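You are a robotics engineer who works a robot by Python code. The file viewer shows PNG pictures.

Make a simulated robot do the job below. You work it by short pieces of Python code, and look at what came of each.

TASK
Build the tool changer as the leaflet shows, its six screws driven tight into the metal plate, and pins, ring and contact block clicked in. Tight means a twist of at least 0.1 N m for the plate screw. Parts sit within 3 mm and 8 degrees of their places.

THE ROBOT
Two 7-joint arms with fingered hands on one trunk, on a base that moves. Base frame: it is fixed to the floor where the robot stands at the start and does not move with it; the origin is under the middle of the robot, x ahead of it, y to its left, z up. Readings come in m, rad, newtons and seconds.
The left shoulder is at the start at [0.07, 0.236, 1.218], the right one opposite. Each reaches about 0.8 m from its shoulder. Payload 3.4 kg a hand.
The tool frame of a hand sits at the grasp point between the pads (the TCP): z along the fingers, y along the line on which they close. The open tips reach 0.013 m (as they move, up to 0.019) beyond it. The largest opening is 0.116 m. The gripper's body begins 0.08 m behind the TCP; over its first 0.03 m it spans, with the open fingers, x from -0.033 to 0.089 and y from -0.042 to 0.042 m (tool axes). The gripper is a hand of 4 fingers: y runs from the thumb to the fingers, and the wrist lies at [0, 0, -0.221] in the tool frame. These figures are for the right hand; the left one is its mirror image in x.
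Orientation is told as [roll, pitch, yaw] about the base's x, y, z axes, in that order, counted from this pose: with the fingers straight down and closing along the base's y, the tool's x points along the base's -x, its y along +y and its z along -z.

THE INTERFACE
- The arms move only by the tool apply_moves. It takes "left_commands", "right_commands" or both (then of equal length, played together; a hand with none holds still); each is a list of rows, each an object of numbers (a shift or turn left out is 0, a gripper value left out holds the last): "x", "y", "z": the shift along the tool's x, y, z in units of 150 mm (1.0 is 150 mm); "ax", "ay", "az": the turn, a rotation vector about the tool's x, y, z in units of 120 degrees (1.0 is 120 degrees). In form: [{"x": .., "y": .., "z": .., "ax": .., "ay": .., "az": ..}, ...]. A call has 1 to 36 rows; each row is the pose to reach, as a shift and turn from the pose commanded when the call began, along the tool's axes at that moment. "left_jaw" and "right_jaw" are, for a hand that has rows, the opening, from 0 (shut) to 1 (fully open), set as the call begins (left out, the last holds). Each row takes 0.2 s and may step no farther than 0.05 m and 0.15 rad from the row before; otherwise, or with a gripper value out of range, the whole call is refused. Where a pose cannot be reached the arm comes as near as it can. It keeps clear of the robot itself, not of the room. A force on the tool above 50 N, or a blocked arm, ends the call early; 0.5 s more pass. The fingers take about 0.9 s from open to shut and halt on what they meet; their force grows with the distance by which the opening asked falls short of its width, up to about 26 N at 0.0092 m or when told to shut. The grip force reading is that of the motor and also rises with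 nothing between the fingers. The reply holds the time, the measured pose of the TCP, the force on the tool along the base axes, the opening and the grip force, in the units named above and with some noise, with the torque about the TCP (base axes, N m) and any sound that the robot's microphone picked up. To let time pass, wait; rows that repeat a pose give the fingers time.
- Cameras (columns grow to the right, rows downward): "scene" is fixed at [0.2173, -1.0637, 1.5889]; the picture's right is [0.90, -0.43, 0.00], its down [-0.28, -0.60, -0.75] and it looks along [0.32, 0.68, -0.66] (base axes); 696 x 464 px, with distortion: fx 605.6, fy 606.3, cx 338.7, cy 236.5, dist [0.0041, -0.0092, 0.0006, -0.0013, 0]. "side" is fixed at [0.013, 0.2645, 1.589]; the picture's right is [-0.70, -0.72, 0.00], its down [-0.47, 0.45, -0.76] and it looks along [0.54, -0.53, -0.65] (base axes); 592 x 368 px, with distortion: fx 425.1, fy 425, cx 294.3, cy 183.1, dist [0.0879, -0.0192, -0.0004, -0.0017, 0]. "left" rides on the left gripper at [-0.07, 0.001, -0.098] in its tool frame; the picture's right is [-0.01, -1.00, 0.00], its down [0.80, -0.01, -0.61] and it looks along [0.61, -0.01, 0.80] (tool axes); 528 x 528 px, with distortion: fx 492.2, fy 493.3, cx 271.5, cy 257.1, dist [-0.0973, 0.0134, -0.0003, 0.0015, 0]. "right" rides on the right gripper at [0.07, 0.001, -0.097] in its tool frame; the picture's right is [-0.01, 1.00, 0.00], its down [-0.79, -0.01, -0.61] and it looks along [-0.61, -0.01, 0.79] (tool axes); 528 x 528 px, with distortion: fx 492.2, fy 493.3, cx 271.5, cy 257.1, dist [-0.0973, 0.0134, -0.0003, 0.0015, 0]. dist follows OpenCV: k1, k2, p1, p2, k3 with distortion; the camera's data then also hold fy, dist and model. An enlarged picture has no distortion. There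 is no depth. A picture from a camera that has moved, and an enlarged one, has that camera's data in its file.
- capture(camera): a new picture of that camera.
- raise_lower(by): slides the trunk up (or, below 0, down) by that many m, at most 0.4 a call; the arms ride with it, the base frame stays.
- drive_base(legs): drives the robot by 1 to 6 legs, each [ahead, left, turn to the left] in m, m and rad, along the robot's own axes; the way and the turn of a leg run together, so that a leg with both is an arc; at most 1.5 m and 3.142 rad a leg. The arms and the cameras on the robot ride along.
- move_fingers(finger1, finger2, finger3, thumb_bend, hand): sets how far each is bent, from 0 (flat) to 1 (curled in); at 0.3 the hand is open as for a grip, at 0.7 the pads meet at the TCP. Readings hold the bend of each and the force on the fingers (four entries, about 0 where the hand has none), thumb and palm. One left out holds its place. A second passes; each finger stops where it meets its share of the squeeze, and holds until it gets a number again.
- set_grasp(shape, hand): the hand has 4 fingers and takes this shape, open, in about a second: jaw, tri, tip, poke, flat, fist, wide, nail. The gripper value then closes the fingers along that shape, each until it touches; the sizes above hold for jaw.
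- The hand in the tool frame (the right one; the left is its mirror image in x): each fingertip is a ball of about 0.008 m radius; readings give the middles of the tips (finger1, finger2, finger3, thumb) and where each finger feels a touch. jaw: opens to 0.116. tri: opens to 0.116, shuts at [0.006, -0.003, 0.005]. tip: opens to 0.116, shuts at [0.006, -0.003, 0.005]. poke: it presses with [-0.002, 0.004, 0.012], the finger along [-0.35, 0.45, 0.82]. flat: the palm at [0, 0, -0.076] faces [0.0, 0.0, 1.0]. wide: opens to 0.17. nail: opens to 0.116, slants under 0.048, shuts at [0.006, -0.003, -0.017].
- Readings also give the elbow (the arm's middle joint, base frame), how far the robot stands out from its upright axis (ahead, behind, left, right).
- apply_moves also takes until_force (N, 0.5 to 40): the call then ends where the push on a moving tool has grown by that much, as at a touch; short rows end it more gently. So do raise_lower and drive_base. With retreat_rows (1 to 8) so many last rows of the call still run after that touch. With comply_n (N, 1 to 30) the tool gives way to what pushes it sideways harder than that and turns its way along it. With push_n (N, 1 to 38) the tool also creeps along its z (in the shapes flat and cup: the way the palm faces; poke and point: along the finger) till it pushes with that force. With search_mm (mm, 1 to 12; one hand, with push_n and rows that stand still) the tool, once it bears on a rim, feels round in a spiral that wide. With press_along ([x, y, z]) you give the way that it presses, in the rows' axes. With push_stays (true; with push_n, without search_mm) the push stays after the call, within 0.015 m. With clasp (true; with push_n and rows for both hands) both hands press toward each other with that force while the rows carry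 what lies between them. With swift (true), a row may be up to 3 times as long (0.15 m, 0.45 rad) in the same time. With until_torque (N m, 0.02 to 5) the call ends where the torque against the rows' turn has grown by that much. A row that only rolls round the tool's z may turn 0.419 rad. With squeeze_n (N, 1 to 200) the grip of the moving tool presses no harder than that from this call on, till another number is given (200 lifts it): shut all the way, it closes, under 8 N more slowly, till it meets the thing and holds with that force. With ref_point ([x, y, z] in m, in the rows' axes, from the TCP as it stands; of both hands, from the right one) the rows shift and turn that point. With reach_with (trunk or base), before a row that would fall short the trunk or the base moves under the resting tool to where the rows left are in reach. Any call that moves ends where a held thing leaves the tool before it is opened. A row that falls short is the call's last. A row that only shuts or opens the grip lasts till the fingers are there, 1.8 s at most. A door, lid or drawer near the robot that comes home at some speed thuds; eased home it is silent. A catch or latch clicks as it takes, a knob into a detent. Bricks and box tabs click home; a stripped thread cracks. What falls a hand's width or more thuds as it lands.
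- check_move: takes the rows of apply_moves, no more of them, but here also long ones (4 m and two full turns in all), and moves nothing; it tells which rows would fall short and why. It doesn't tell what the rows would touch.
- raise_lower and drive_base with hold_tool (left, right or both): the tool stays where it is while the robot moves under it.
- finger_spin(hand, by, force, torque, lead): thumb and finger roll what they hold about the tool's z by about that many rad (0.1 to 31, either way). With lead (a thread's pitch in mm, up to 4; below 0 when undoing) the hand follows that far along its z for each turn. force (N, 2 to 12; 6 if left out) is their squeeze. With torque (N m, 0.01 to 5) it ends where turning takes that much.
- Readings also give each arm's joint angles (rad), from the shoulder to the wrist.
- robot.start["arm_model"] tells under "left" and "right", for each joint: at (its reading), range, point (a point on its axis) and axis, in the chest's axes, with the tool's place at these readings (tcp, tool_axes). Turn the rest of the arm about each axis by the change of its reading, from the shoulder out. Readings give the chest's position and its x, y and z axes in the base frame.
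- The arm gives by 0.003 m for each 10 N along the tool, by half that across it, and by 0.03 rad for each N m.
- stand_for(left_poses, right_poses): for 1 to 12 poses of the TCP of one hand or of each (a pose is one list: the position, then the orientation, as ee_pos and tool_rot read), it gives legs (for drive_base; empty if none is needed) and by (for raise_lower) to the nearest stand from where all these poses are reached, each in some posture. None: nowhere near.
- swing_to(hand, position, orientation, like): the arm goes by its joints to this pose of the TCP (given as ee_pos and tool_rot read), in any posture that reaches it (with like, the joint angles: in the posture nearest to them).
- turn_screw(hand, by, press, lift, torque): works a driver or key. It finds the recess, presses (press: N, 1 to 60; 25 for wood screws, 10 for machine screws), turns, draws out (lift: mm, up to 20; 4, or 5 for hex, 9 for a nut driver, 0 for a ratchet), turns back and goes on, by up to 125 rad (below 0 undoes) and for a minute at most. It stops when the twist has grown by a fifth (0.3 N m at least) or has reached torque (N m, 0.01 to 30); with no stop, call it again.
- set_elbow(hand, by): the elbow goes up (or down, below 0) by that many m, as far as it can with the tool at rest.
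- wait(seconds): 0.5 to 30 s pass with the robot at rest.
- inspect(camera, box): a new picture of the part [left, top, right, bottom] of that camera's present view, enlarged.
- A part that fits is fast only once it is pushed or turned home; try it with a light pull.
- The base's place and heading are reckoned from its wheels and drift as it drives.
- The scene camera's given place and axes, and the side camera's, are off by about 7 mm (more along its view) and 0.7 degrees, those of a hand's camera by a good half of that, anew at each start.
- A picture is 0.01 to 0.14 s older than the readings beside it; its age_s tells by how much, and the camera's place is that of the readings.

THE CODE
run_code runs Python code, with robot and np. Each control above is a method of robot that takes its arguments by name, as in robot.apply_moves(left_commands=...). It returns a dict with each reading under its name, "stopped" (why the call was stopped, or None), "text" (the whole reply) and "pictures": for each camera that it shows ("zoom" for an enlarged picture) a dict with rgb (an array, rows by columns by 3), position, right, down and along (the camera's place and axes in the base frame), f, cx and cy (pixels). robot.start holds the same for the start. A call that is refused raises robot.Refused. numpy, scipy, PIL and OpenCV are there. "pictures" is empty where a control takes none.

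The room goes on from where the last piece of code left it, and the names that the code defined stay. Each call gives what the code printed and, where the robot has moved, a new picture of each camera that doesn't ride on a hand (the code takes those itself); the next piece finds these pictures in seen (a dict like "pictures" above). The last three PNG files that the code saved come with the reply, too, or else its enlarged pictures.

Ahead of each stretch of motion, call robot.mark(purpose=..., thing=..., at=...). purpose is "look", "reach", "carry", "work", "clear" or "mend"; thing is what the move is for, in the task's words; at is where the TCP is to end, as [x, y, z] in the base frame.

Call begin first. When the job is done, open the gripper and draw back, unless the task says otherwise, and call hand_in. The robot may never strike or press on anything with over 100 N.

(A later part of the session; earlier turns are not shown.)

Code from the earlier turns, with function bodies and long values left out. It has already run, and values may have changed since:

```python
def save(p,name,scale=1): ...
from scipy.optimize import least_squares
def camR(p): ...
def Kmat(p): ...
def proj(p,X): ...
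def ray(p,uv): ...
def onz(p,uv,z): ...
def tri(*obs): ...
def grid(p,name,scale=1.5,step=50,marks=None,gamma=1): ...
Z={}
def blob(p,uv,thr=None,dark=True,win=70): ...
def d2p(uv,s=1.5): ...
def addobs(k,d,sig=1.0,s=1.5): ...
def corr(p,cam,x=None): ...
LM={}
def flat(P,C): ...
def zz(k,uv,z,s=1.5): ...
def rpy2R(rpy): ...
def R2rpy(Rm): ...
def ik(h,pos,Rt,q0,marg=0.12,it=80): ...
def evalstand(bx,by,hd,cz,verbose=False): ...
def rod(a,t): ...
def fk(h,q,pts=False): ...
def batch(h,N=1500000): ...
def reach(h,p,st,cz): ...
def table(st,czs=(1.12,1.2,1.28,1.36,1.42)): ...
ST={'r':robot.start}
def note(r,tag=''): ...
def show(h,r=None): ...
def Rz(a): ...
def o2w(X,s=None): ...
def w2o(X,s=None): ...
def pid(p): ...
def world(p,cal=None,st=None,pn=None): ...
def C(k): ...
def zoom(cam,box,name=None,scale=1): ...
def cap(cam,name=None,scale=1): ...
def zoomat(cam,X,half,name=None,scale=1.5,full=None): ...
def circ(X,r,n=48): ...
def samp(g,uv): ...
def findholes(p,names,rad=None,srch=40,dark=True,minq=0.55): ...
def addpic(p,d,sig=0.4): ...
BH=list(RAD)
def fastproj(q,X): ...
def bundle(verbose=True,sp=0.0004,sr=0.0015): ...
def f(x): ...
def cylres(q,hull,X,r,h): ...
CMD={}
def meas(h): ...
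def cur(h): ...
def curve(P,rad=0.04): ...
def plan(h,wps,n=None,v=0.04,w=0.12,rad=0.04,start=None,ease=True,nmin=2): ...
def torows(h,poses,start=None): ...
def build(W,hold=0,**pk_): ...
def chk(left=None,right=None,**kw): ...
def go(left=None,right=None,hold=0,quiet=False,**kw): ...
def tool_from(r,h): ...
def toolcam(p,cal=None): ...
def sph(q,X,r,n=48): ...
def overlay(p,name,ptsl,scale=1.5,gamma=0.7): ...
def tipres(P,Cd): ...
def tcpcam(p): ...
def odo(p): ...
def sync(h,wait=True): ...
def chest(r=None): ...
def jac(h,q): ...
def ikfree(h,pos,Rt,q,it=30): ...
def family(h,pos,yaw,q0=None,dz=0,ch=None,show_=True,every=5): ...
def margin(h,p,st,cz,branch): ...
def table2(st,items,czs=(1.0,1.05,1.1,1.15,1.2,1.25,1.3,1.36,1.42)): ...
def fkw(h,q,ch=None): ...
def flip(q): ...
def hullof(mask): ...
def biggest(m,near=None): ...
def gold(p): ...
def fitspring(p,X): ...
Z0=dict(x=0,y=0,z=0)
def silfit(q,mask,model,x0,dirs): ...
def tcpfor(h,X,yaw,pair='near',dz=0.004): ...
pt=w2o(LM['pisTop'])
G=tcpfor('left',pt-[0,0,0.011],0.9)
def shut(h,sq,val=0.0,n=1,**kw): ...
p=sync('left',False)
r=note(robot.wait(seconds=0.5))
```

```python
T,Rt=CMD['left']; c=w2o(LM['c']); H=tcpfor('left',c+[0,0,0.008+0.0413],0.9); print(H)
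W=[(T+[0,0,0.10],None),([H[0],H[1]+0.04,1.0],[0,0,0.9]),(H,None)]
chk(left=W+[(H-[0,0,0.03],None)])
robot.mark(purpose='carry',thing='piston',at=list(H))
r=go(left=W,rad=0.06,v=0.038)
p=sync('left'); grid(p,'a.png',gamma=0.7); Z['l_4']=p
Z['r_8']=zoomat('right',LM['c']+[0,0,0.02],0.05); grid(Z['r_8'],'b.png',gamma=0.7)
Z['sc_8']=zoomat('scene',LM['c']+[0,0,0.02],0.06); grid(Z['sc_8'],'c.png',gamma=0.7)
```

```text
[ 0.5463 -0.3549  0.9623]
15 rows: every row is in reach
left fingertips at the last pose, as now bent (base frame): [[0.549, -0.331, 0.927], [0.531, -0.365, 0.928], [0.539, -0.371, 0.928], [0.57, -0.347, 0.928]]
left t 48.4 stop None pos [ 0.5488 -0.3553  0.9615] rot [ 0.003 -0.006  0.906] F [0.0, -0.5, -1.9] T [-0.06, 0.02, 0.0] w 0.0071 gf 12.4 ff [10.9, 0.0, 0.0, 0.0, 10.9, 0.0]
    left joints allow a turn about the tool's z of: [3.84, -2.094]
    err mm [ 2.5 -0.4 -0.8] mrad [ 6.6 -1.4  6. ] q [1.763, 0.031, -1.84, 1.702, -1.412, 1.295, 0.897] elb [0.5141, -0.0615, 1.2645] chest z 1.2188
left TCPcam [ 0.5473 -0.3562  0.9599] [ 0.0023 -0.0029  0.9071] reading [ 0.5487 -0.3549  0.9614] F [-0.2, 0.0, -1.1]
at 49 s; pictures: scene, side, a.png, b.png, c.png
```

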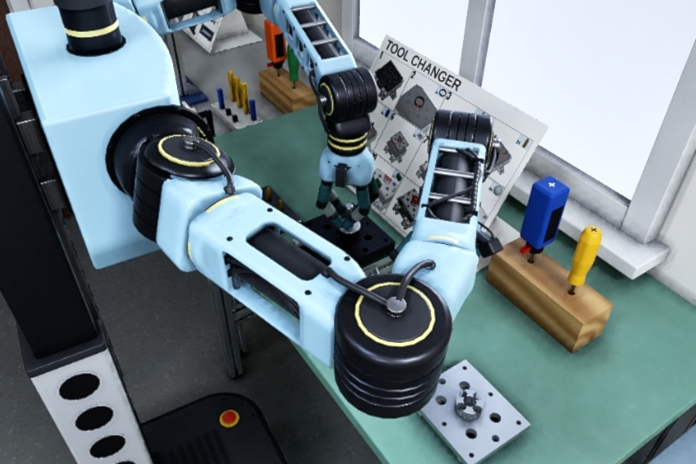

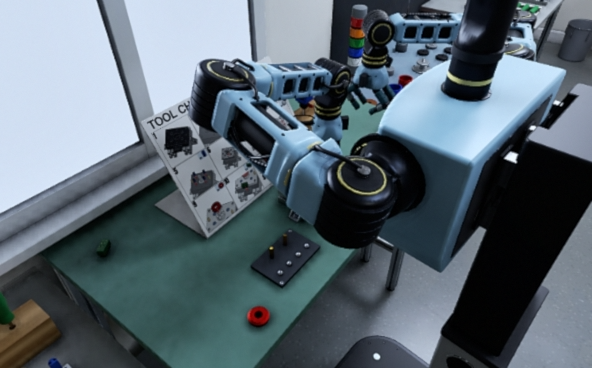

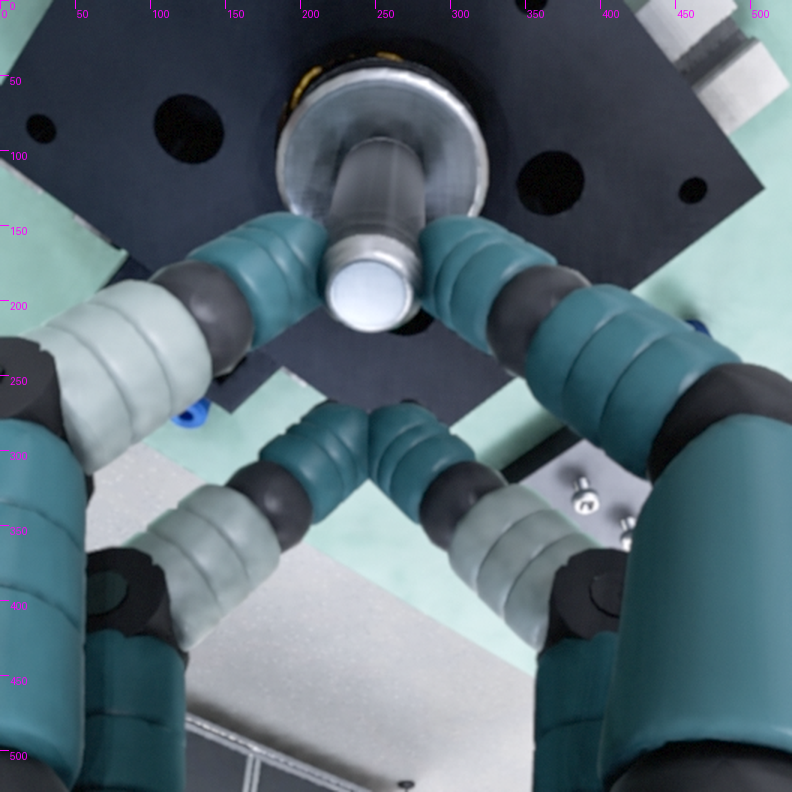

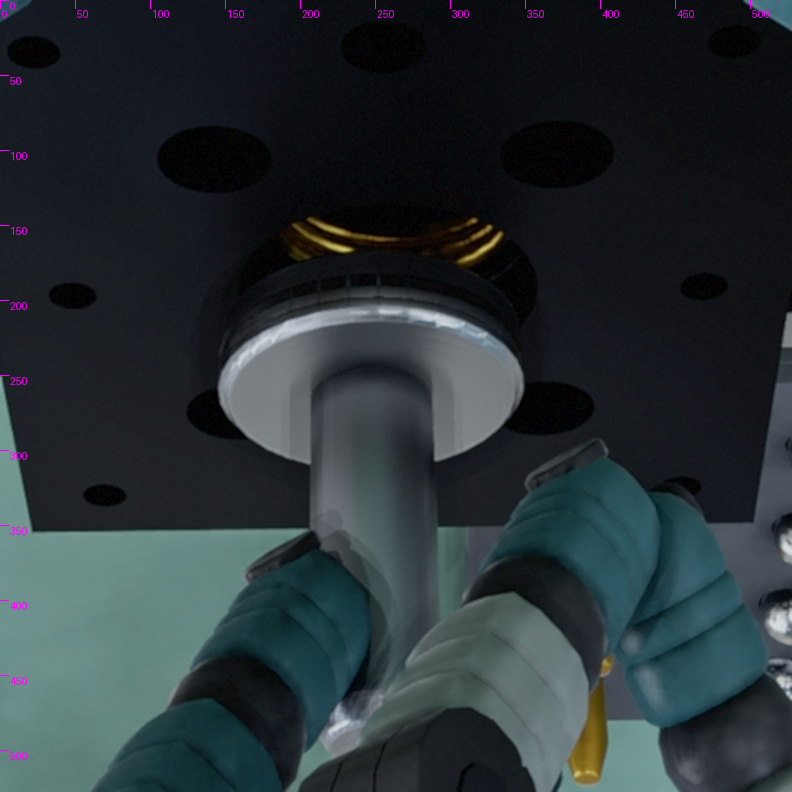

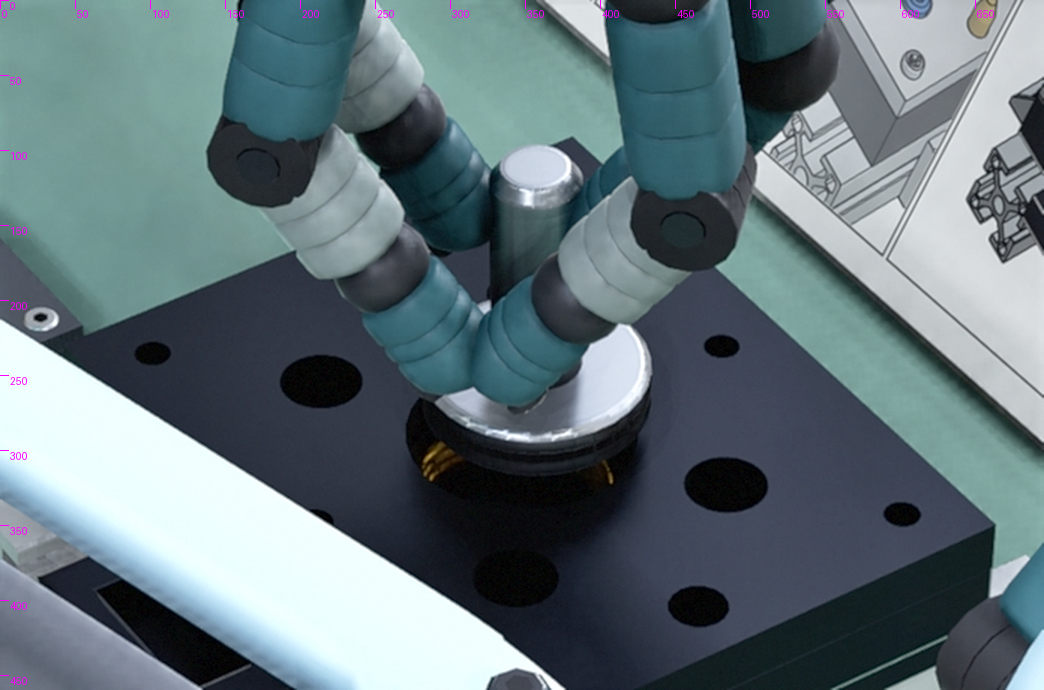

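```python
def reg(p,names=None,sig=0.4,srch=10,excl=()):
    d=findholes(p,[n for n in (names or BH) if n not in excl],srch=srch,minq=0.7)
    if len(d)>=3:
        e=np.array([d[n]-proj(C(p),LM[n])[0] for n in d]); md=np.median(e,0); d={n:d[n] for n,ee in zip(d,e) if np.linalg.norm(ee-md)<3}
    if d: addpic(p,d,sig)
    print(p['cam'],list(d)); return d
for k in('l_4','r_8','sc_8'): reg(Z[k])
bundle(); c=w2o(LM['c'])
def axcirc(B,a,h,r,n=120):
    a=np.array(a,float); a/=np.linalg.norm(a); u=np.cross(a,[0,1,0]); u/=np.linalg.norm(u); v=np.cross(a,u); t=np.linspace(0,2*np.pi,n,endpoint=False)
    return np.array(B)+a*h+r*(np.outer(np.cos(t),u)+np.outer(np.sin(t),v))
def supp(q,P,deg): t=np.radians(deg); return (proj(q,P)@[np.cos(t),np.sin(t)]).max()
def f(x):
    B=x[:3]; a=np.array([x[3],x[4],1]); a/=np.linalg.norm(a); R_=x[5]; hd=x[6]; out=[]
    ql,qr,qs=odo(Z['l_4']),odo(Z['r_8']),odo(Z['sc_8']); D=axcirc(B,a,hd,R_)
    out+=list(proj(ql,B+a*0.0522)[0]-d2p((371,294)))+list(proj(qs,B+a*0.0522)[0]-d2p((537,167)))
    P=lambda v:(v+.5)/1.5-.5
    out+=[supp(ql,D,0)-P(488),-supp(ql,D,180)-P(276),-supp(ql,D,270)-P(67),supp(qr,D,0)-P(524),-supp(qr,D,180)-P(218),-supp(qr,D,270)-P(304),supp(qs,D,0)-P(652),supp(qs,D,90)-P(444)]
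    return np.array(out)
s=least_squares(f,[c[0],c[1],0.915,0,0,0.0198,0.009],x_scale=1e-3); print(s.x,s.fun.round(1)); print('bore',c); pis=s.x
```

```text
left ['sFL', 'bFL', 'bBR', 'sBR']
right ['sBL', 'sBM', 'bBR', 'sBR', 'sFM', 'bFR', 'pR', 'sFR']
scene ['sFL', 'bFL', 'sBM', 'bBR', 'sBR', 'bFR', 'pR']
scene [-4.5699 -5.5243 -7.3037 -7.3891  3.7256  3.1496] sd [1.4 1.2 1.1 1.1 1.3 1.2]
side [-2.4979 -3.2132 -6.0225 -4.8318  0.7618 -2.2978] sd [1.4 1.4 1.2 1.2 1.4 1.3]
left [ 5.6113 -2.5202 -2.6119  2.9983 -5.807  -1.2526] sd [0.3 0.5 0.6 1.5 1.4 1.2]
right [ -1.2612  -3.5071 -10.8906   1.8965   0.5012   0.616 ] sd [0.2 0.4 0.5 1.  1.1 1.1]
stand {1: array([ 0.0066, -0.0052,  0.0001])} centre(odom) [ 0.5582 -0.34    0.9091]
pose noise rms [0.2831 0.2429 0.2759 0.694  0.9    0.5692]
bad []
[ 0.5607 -0.3406  0.9156 -0.0057  0.0065  0.0202  0.0079] [-0.2 -0.   0.   0.  -0.2 -0.1  0.4  0.1 -0.3 -0.5  0.1 -0.7]
bore [ 0.5582 -0.34    0.9091]
at 49 s; pictures: none, as the robot has not moved
```

```python
T,Rt=CMD['left']; off=pis[:3]-T   # piston bottom from the TCP
A=np.array([c[0],c[1],0.9115])-off; B=np.array([c[0],c[1],0.887])-off
robot.mark(purpose='carry',thing='piston',at=list(B+[0,0,0.004]))
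r=go(left=[(A,None),(B,None)],v=0.003,rad=0.002,ease=False,until_force=4)
p=sync('left'); print('bottom at',CMD['left'][0]+off); zoomat('scene',LM['c']+[0,0,0.02],0.06,'a.png')
```

```text
left t 51.4 stop stopped in row 10 (left hand): the force on the tool changed by as much as was asked; the commanded pose now lies on the row's line, as far along as the tool got pos [ 0.5458 -0.3543  0.9422] rot [ 0.003 -0.007  0.906] F [0.4, -1.1, 0.6] T [0.02, 0.0, 0.0] w 0.0074 gf 12.1 ff [11.5, 0.1, 0.0, 0.0, 12.3, 0.1]
    left joints allow a turn about the tool's z of: [3.84, -2.094] | stopped in row 10 (left hand): the force on the tool changed by as much as was asked; the commanded pose now lies on the row's line, as far along as the tool got
    err mm [ 1.1  1.3 10.9] mrad [ 3.7 -2.  -1.1] q [1.735, 0.028, -1.873, 1.707, -1.447, 1.264, 0.909] elb [0.5138, -0.0661, 1.2539] chest z 1.2188
left TCPcam [ 0.5446 -0.3537  0.9401] [ 0.0028 -0.0068  0.9057] reading [ 0.5457 -0.3542  0.9423] F [1.3, -1.2, 0.5]
bottom at [ 0.558  -0.3382  0.8959]
at 52 s; pictures: scene, side, a.png
```

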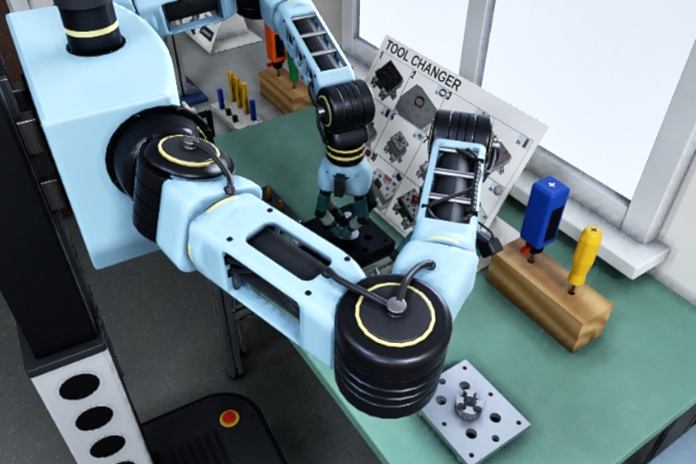

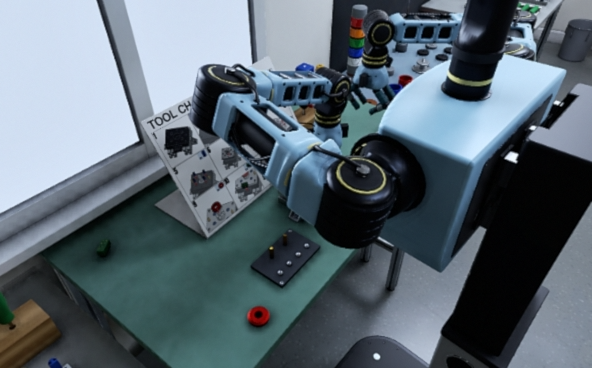

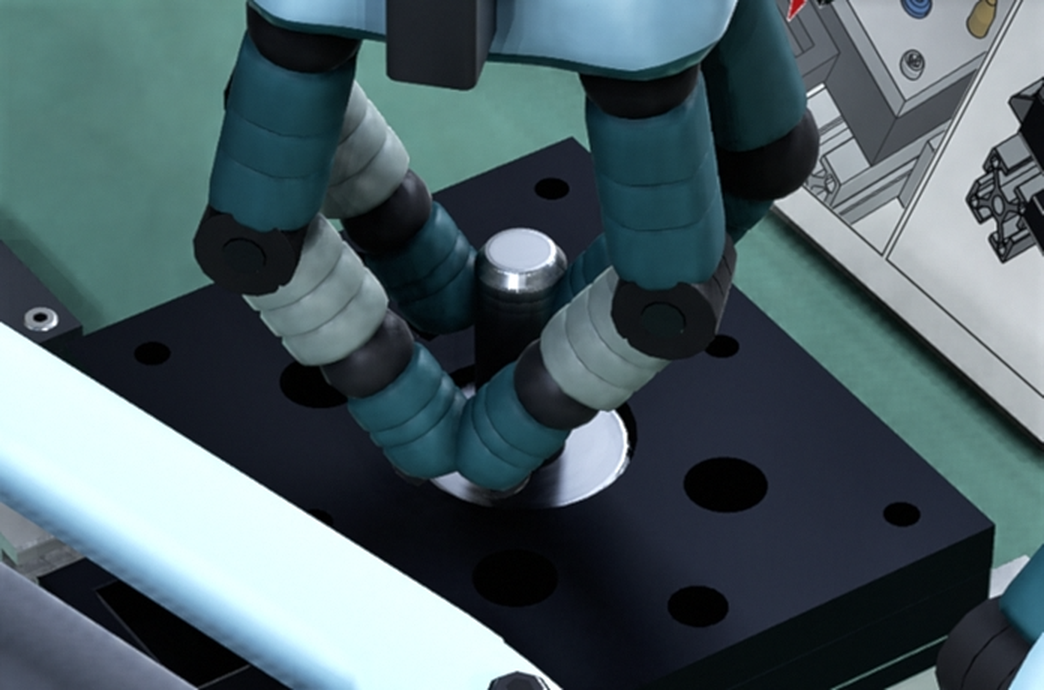

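```python
robot.mark(purpose='work',thing='piston',at=list(CMD['left'][0]))
r=note(robot.apply_moves(left_commands=[Z0]*4,push_n=6),'push'); show('left')
p=sync('left',False); print('bottom at',CMD['left'][0]+off)
p=zoomat('right',LM['c']+[0,0,0.015],0.04); grid(p,'a.png',gamma=0.6)
```

```text
left t 52.9 stop None pos [ 0.5455 -0.3542  0.9419] rot [ 0.002 -0.007  0.906] F [1.0, -3.3, 3.3] T [0.07, -0.03, -0.07] w 0.0074 gf 11.8 ff [11.3, 0.0, 0.0, 0.1, 13.3, 0.1]
    left joints allow a turn about the tool's z of: [3.84, -2.094]
left TCPcam [ 0.5444 -0.3538  0.9398] [ 0.0018 -0.0079  0.9051] reading [ 0.5455 -0.3542  0.9419] F [1.0, -3.3, 3.3]
bottom at [ 0.5578 -0.3382  0.8955]
at 53 s; pictures: scene, side, a.png
```

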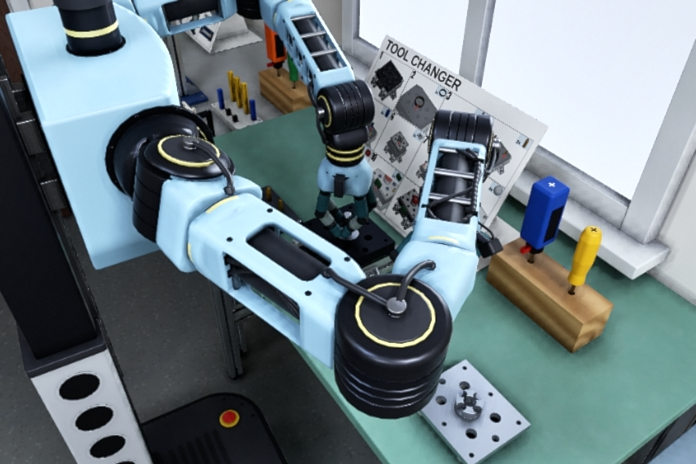

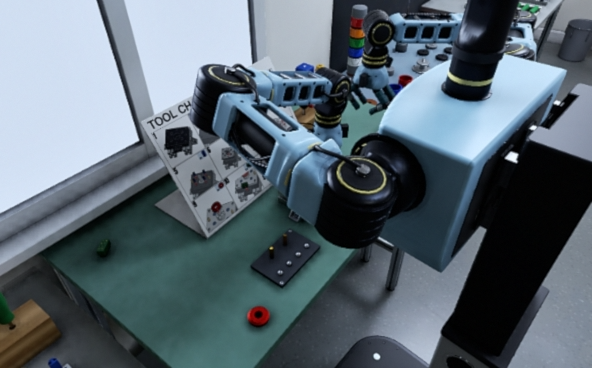

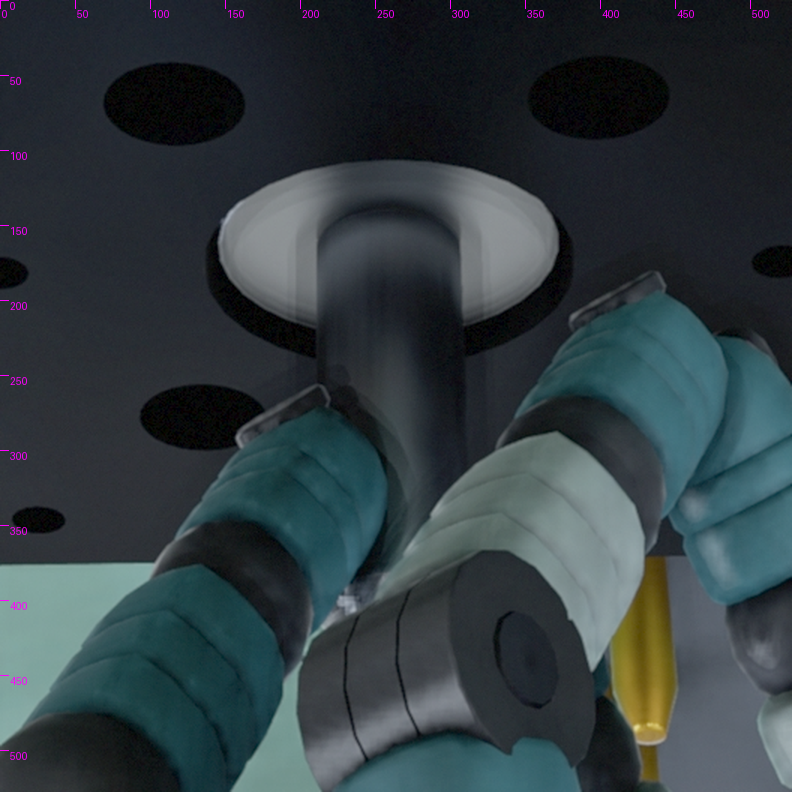

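```python
T,Rt=CMD['left']
robot.mark(purpose='clear',thing='piston',at=list(T+[0,0,0.04]))
r=note(robot.apply_moves(left_commands=[Z0],left_jaw=0.21),'open'); show('left')
p2=w2o(LM['pin2']); print(p2); YAW=1.2
G=tcpfor('left',p2-[0,0,0.0135],YAW)
W=[(T+[0,0,0.055],None),(G+[0,0,0.11],[0,0,YAW]),(G+[0,0,0.022],None)]
chk(left=W+[(G,None)])
robot.mark(purpose='reach',thing='pin',at=list(G))
r=go(left=W,rad=0.04)
p=sync('left'); grid(p,'a.png',gamma=0.8); Z['l_5']=p
Z['r_9']=zoomat('right',LM['c']+[0,0,0.02],0.04); grid(Z['r_9'],'b.png',gamma=0.7)
Z['sc_9']=zoomat('scene',LM['c']+[0,0,0.02],0.06); grid(Z['sc_9'],'c.png',gamma=0.7)
```

```text
left t 54.8 stop None pos [ 0.5457 -0.3531  0.9428] rot [ 0.003 -0.007  0.906] F [-0.7, -0.1, 0.2] T [-0.02, 0.0, 0.02] w 0.0255 gf 0.0 ff [0.0, 0.0, 0.0, 0.0, 0.0, 0.0]
    left joints allow a turn about the tool's z of: [3.84, -2.094]
[ 0.4955 -0.1706  0.8805]
10 rows: every row is in reach
left fingertips at the last pose, as now bent (base frame): [[0.478, -0.163, 0.865], [0.465, -0.199, 0.865], [0.501, -0.213, 0.865], [0.517, -0.179, 0.866]]
left t 57.4 stop None pos [ 0.4897 -0.1873  0.8912] rot [0.001 0.001 1.198] F [-0.2, 0.2, 0.9] T [0.02, -0.01, 0.01] w 0.0246 gf 0.1 ff [0.0, 0.1, 0.0, 0.1, 0.0, 0.1]
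    left joints allow a turn about the tool's z of: [4.189, -1.745]
    err mm [ 1.   1.  -1.8] mrad [-0.6  1.3 -2. ] q [1.728, 0.609, -2.098, 2.276, -1.763, 1.154, 1.237] elb [0.4696, 0.0891, 1.2404] chest z 1.2197
left TCPcam [ 0.4901 -0.1881  0.8912] [0.0008 0.0039 1.1982] reading [ 0.4896 -0.1875  0.8912] F [-0.3, -0.3, -0.7]
at 58 s; pictures: scene, side, a.png, b.png, c.png
```

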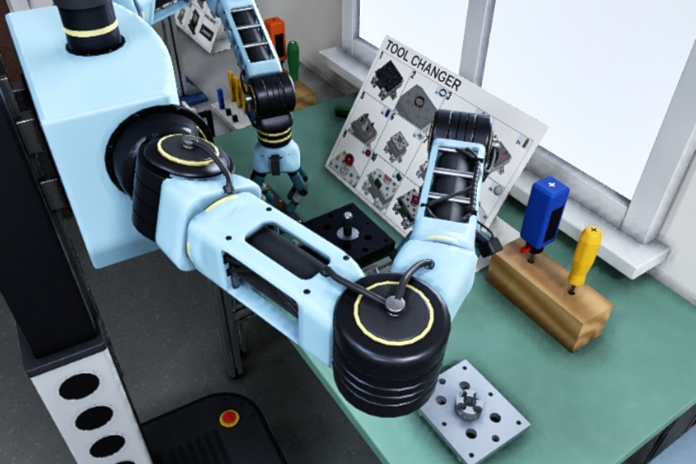

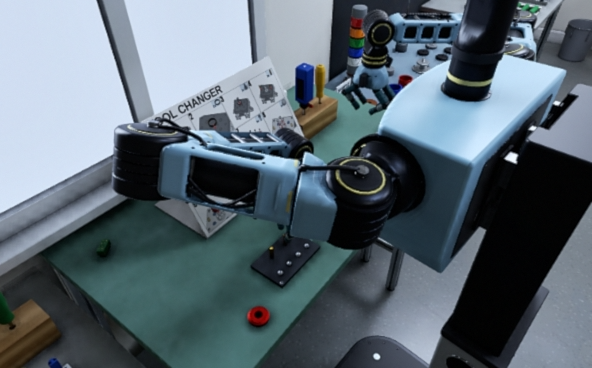

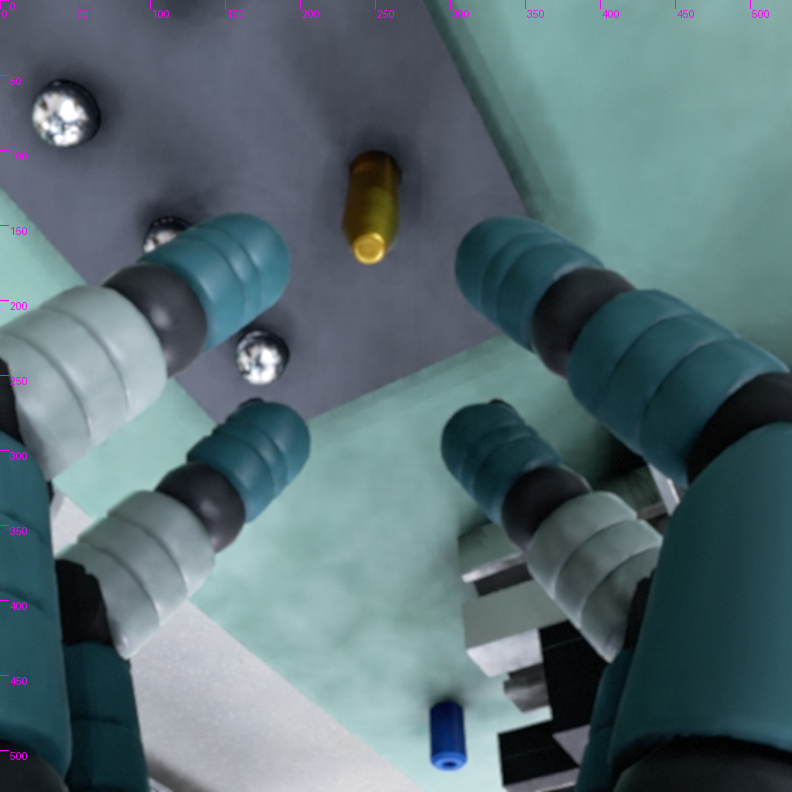

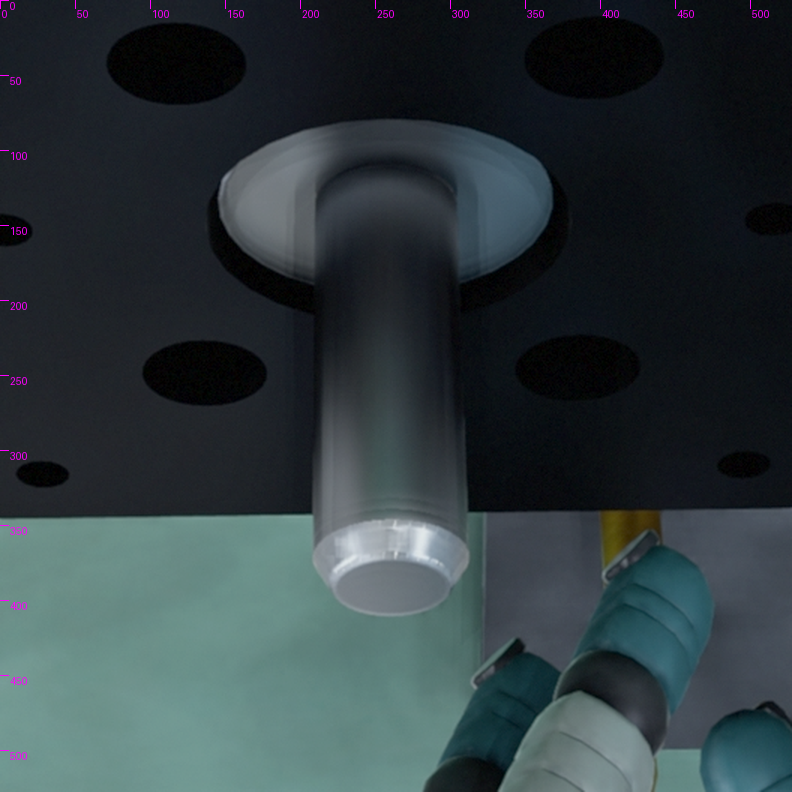

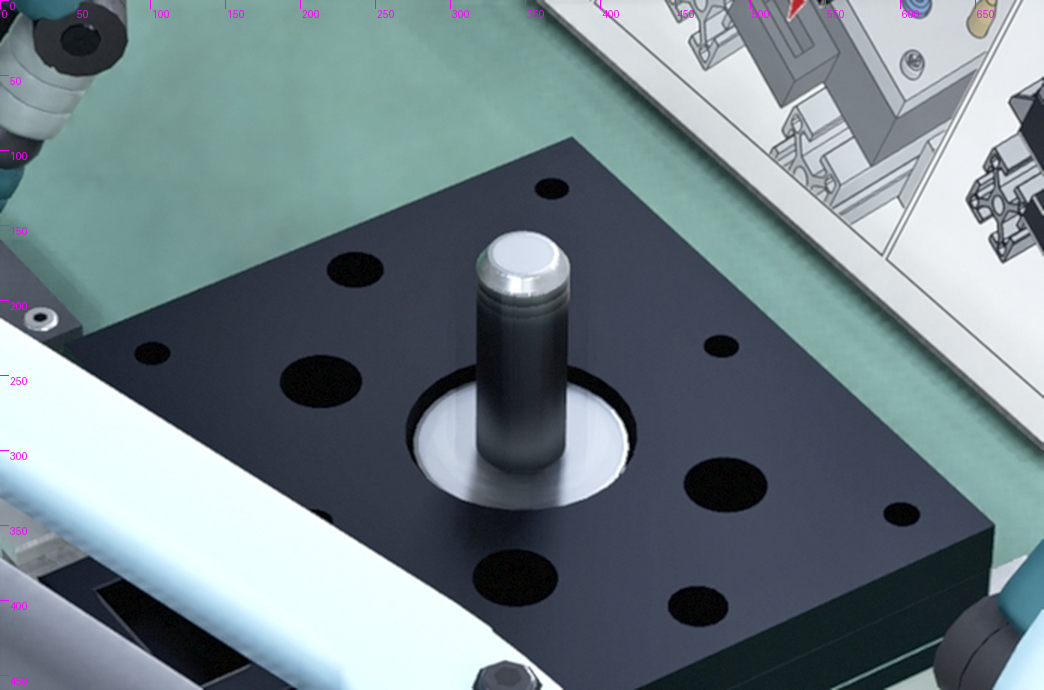

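```python
print('rod top',tri((odo(Z['r_9']),d2p((391,587))),(odo(Z['sc_9']),d2p((523,254)))),w2o(LM['c']))
addobs('l_5',dict(pin2=(369,247),ball2=(66,113),ball4=(262,357)),sig=0.5); bundle(False); p2=w2o(LM['pin2'])
print(p2, onz(odo(Z['l_5']),d2p((369,247)),p2[2]))
p2=onz(odo(Z['l_5']),d2p((369,247)),p2[2])
G=tcpfor('left',p2-[0,0,0.0135],YAW)
r=go(left=[(G,[0,0,YAW])],v=0.012)
p=sync('left'); T,Rt=CMD['left']; print('pin in tool',Rt.T@(p2-T)); grid(p,'a.png')
```

```text
rod top (array([ 0.5587, -0.3393,  0.9494]), [0.53, 0.53]) [ 0.5582 -0.34    0.9091]
[ 0.4958 -0.1707  0.8806] [ 0.4958 -0.1707  0.8806]
left t 59.1 stop None pos [ 0.4893 -0.1878  0.8722] rot [-0.001  0.003  1.198] F [-0.3, 0.8, -0.1] T [-0.03, -0.02, -0.01] w 0.0246 gf 0.1 ff [0.0, 0.0, 0.1, 0.1, 0.0, 0.0]
    left joints allow a turn about the tool's z of: [4.189, -1.745]
    err mm [0.4 0.6 1.1] mrad [-3.2  0.2 -2. ] q [1.682, 0.592, -2.128, 2.248, -1.822, 1.127, 1.253] elb [0.4744, 0.0872, 1.2297] chest z 1.2197
left TCPcam [ 0.489  -0.1883  0.8719] [0.0007 0.0052 1.1965] reading [ 0.4894 -0.1883  0.8723] F [-0.2, -0.5, 0.0]
pin in tool [-0.0188  0.0001 -0.0089]
at 60 s; pictures: scene, side, a.png
```

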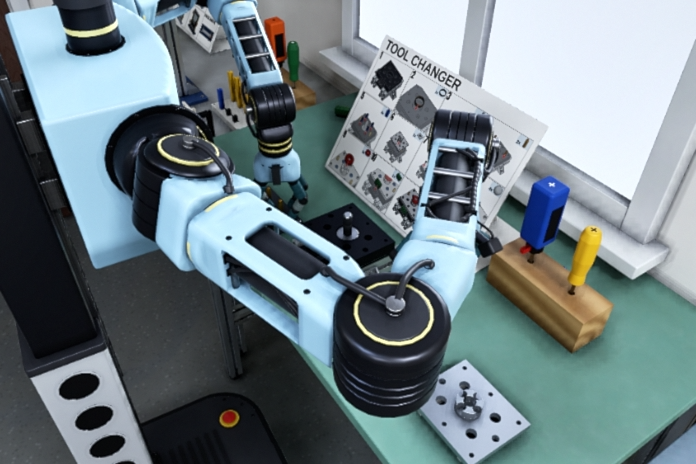

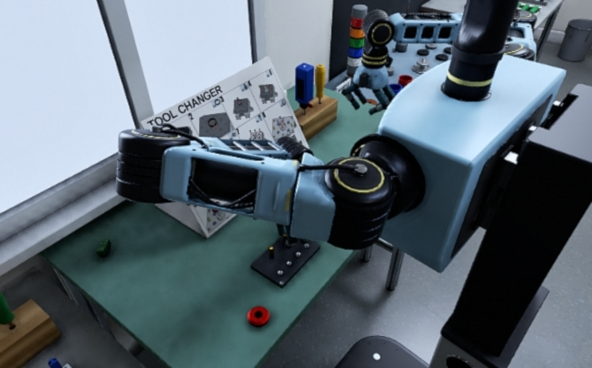

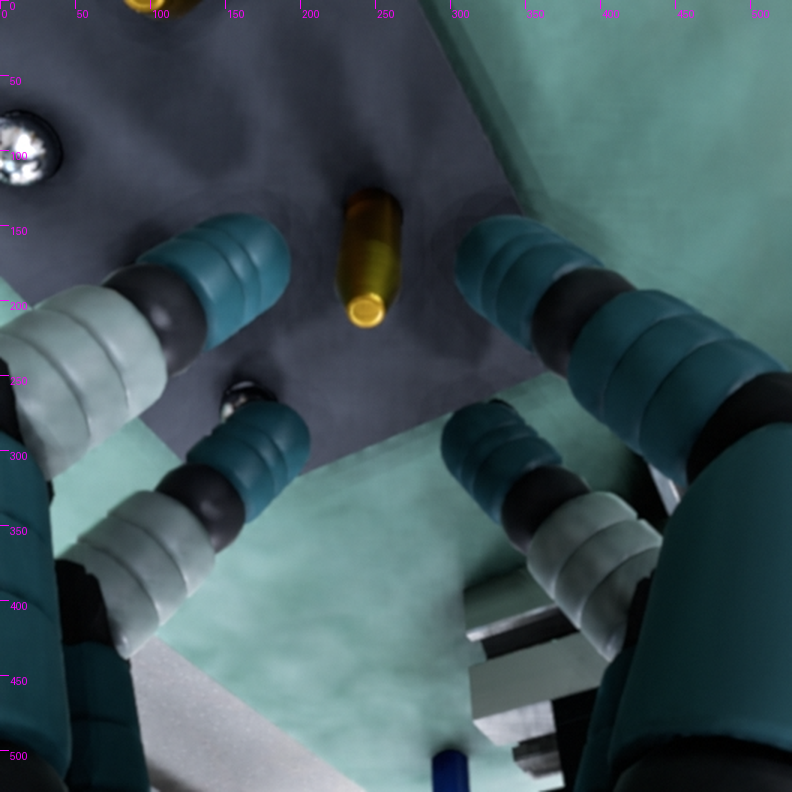

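```python
r=shut('left',18,n=3)
if min(r['left_finger forces'][0],r['left_finger forces'][4])<8: r=note(robot.wait(seconds=0.5)); show('left')
assert min(r['left_finger forces'][0],r['left_finger forces'][4])>8
T,Rt=CMD['left']; hR=w2o(LM['pR']); H=tcpfor('left',hR+[0,0,0.006+0.026],YAW); print(H)
W=[(T+[0,0,0.135],None),([H[0],H[1],1.008],[0,0,YAW]),(H,None)]
chk(left=W+[(H-[0,0,0.025],None)])
robot.mark(purpose='carry',thing='pin',at=list(H))
r=go(left=[(T+[0,0,0.016],None)],v=0.006,ease=False)
r=go(left=W,rad=0.035,v=0.038)
p=sync('left'); grid(p,'a.png',gamma=0.7); Z['l_6']=p
Z['l_6b']=zoomat('left',LM['pR']+[0,0,0.018],0.02); grid(Z['l_6b'],'b.png',gamma=0.6)
Z['r_10']=zoomat('right',LM['pR']+[0,0,0.015],0.035); grid(Z['r_10'],'c.png',gamma=0.6)
```

```text
left t 61.0 stop None pos [ 0.4893 -0.1882  0.8722] rot [-0.001  0.003  1.198] F [-0.9, -0.2, -0.5] T [-0.01, 0.03, 0.01] w 0.005 gf 18.2 ff [15.4, 0.0, 0.1, 0.1, 14.8, 0.0]
    left joints allow a turn about the tool's z of: [4.189, -1.745]
   tips [[-0.0184, 0.0097, 0.004], [0.0186, 0.0051, 0.0041], [0.0191, -0.0062, 0.0045], [-0.0187, -0.0093, 0.0034]] touch [[-0.0174, 0.0042, 0.0035], None, None, [-0.0188, -0.0044, 0.0046]]
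[ 0.5591 -0.4112  0.945 ]
13 rows: every row is in reach
left fingertips at the last pose, as now bent (base frame): [[0.558, -0.39, 0.916], [0.548, -0.427, 0.916], [0.558, -0.431, 0.916], [0.575, -0.398, 0.916]]
left t 62.2 stop None pos [ 0.4896 -0.1889  0.8885] rot [-0.001  0.001  1.198] F [-0.1, 0.2, -0.1] T [0.02, -0.01, -0.04] w 0.0054 gf 18.1 ff [16.1, 0.0, 0.1, 0.0, 16.1, 0.1]
    left joints allow a turn about the tool's z of: [4.189, -1.745]
    err mm [ 0.6 -0.6  0.6] mrad [ 3.3 -3.1  1.5] q [1.744, 0.597, -2.114, 2.276, -1.759, 1.138, 1.246] elb [0.4739, 0.0856, 1.2423] chest z 1.2135
left t 65.4 stop None pos [ 0.5581 -0.4119  0.9456] rot [-0.002 -0.007  1.206] F [-0.3, -0.8, -0.4] T [-0.03, 0.02, 0.0] w 0.0054 gf 18.6 ff [15.9, 0.1, 0.0, 0.0, 15.9, 0.0]
    left joints allow a turn about the tool's z of: [4.014, -1.92]
    err mm [-1.  -0.7  0.6] mrad [ 5.8 -4.4  6. ] q [1.712, -0.18, -1.855, 1.435, -1.391, 1.29, 1.143] elb [0.5091, -0.1209, 1.2471] chest z 1.2187
left TCPcam [ 0.5589 -0.4112  0.9439] [-0.0018 -0.0069  1.2054] reading [ 0.5583 -0.4115  0.9455] F [-0.8, 0.3, -0.8]
at 66 s; pictures: scene, side, a.png, b.png, c.png
```

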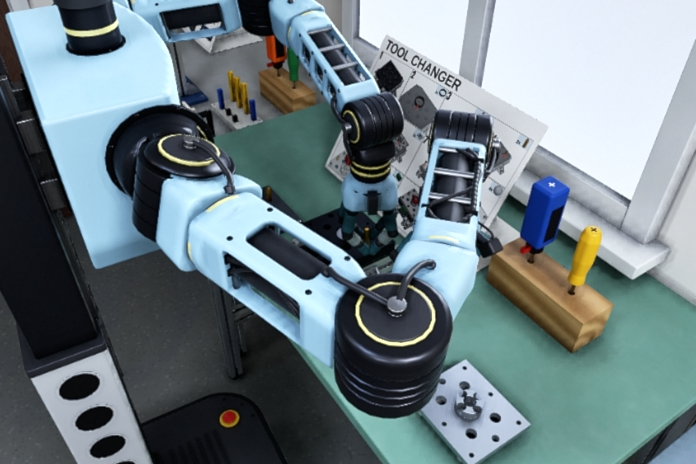

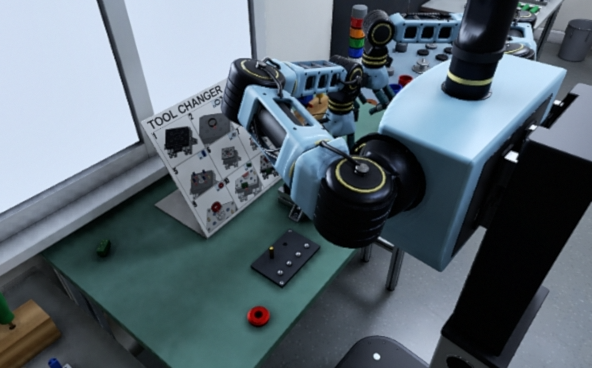

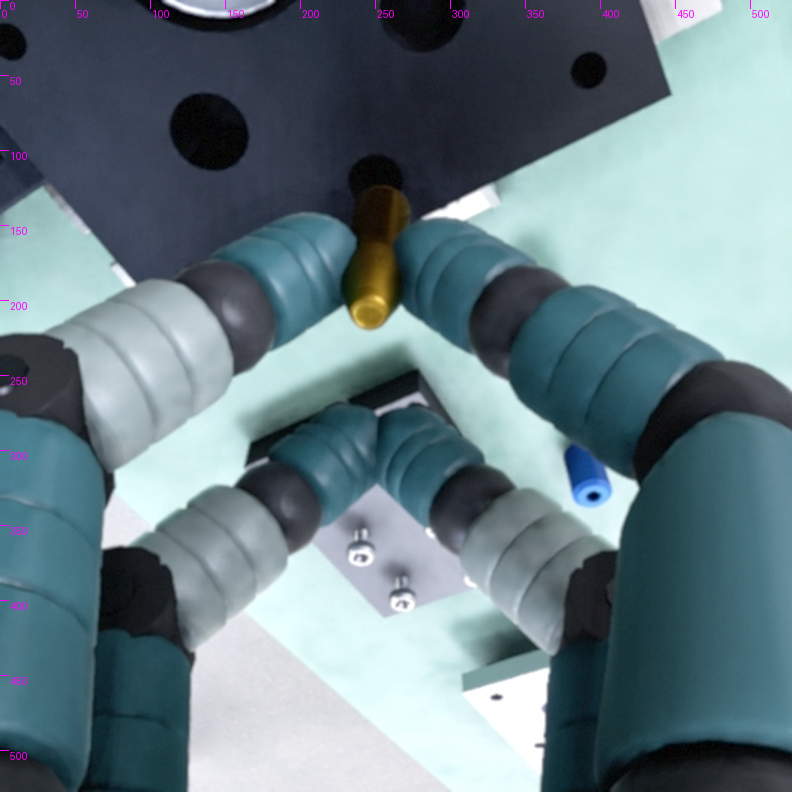

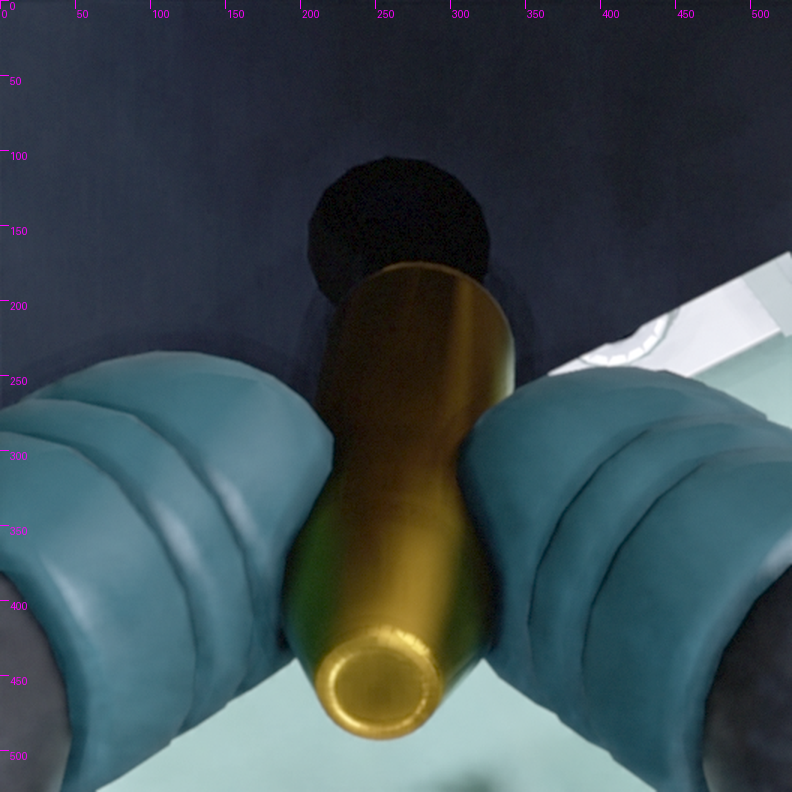

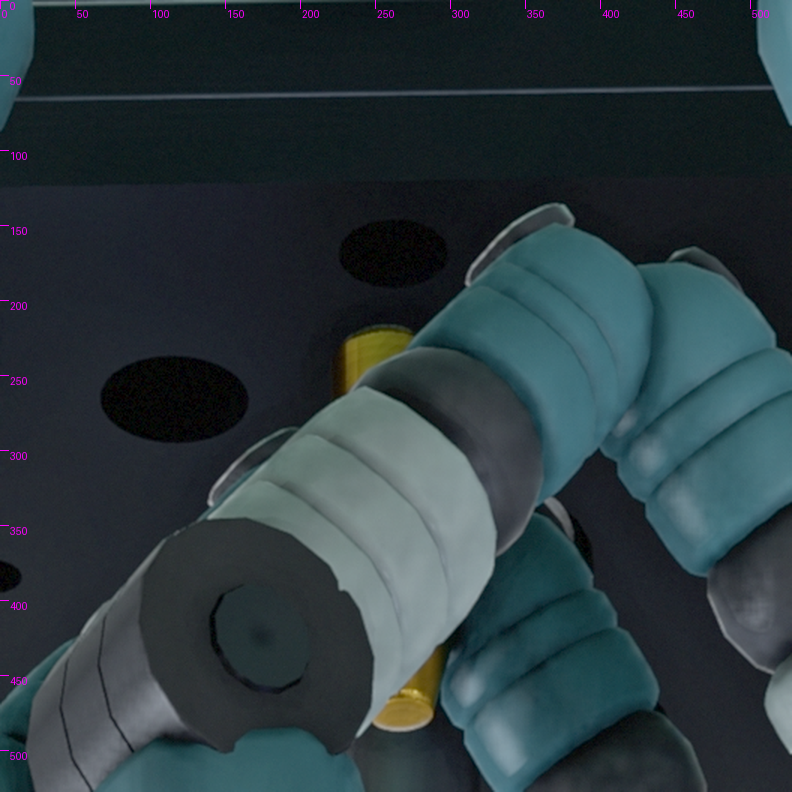

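```python
reg(Z['l_6'],excl=['pR']); reg(Z['r_10']); bundle(False); hR=w2o(LM['pR'])
P_=lambda v:(v+.5)/1.5-.5
ql,qr=odo(Z['l_6b']),odo(Z['r_10'])
def f(x):
    B=x[:3]; Tp=x[3:6]; a=Tp-B; D=axcirc(B,a,0,x[6])
    return np.array(list(proj(ql,Tp)[0]-d2p((379,683)))+list(0.5*(proj(qr,Tp)[0]-d2p((403,712))))+[-supp(ql,D,270)-P_(262),supp(ql,D,0)-P_(515),-supp(qr,D,270)-P_(325),-supp(qr,D,180)-P_(335),(x[6]-0.005)*5000])
s=least_squares(f,[*hR[:2],0.917,*hR[:2],0.953,0.005],x_scale=1e-3); print(s.x,s.fun.round(1),'hole',hR,'len',np.linalg.norm(s.x[3:6]-s.x[:3])); pin=s.x
overlay(Z['l_6b'],'a.png',[proj(ql,circ(hR,0.0052)),proj(ql,axcirc(pin[:3],pin[3:6]-pin[:3],0,pin[6],48))])
```

```text
left ['sBR', 'bFR']
right ['bBR', 'pR']
[ 0.5668 -0.395   0.9215  0.5661 -0.3944  0.9553  0.0051] [-0.2  0.1 -1.  -0.2  0.5 -1.2 -0.4 -2.2  0.7] hole [ 0.5659 -0.3935  0.9089] len 0.03383297155729362
at 66 s; pictures: a.png
```

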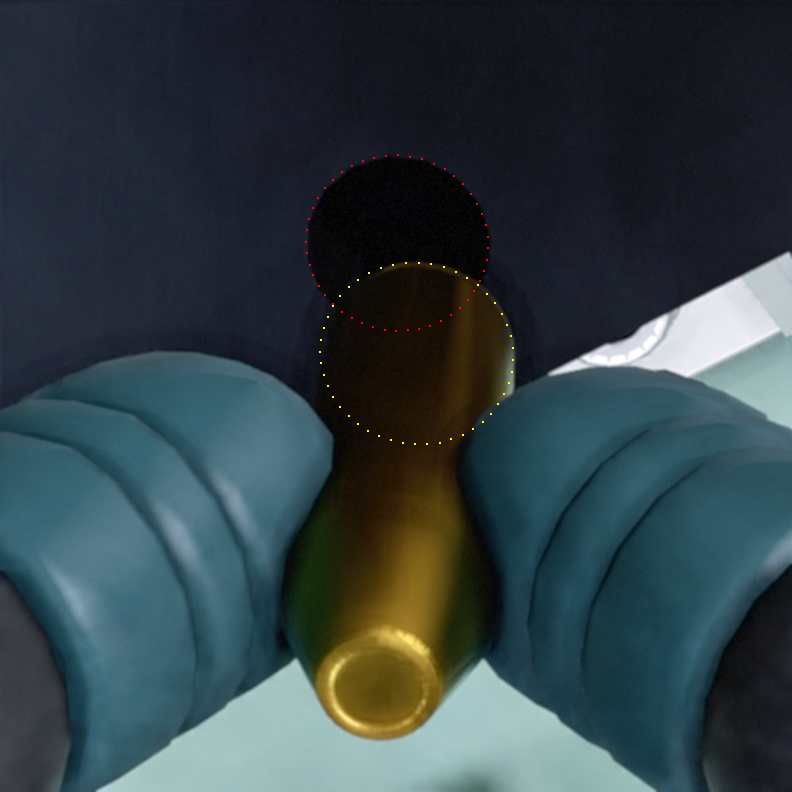

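```python
T,Rt=CMD['left']; off=pin[:3]-T
A=np.array([hR[0],hR[1],0.914])-off; B=np.array([hR[0],hR[1],0.898])-off
robot.mark(purpose='carry',thing='pin',at=list(B))
r=go(left=[(A,None),(B,None)],v=0.003,rad=0.002,ease=False,until_force=4)
p=sync('left'); print('bottom at',CMD['left'][0]+off,'hole',hR); print(ST['r'].get('left_touch'))
grid(zoomat('left',LM['pR']+[0,0,0.012],0.02),'a.png',gamma=0.6);grid(zoomat('scene',LM['pR']+[0,0,0.012],0.03),'b.png',gamma=0.6)
```

```text
left t 68.0 stop stopped in row 8 (left hand): the force on the tool changed by as much as was asked; the commanded pose now lies on the row's line, as far along as the tool got pos [ 0.5571 -0.4094  0.9298] rot [-0.002 -0.007  1.206] F [-1.2, 0.0, -1.1] T [-0.02, 0.04, 0.02] w 0.0048 gf 18.2 ff [16.6, 0.0, 0.1, 0.0, 15.9, 0.0]
    left joints allow a turn about the tool's z of: [4.014, -1.92] | stopped in row 8 (left hand): the force on the tool changed by as much as was asked; the commanded pose now lies on the row's line, as far along as the tool got
    err mm [-0.9  0.2  9.4] mrad [ 0.  -0.2  0.6] q [1.686, -0.185, -1.881, 1.431, -1.412, 1.265, 1.148] elb [0.5065, -0.1231, 1.2385] chest z 1.2186
left TCPcam [ 0.5586 -0.4114  0.93  ] [-0.001  -0.0041  1.2047] reading [ 0.5571 -0.4094  0.9298] F [-1.3, 0.6, -2.2]
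bottom at [ 0.5665 -0.3953  0.9076] hole [ 0.5659 -0.3935  0.9089]
[[-0.0183, 0.0039, 0.0044], None, None, [-0.0184, -0.005, 0.0037]]
at 68 s; pictures: scene, side, a.png, b.png
```

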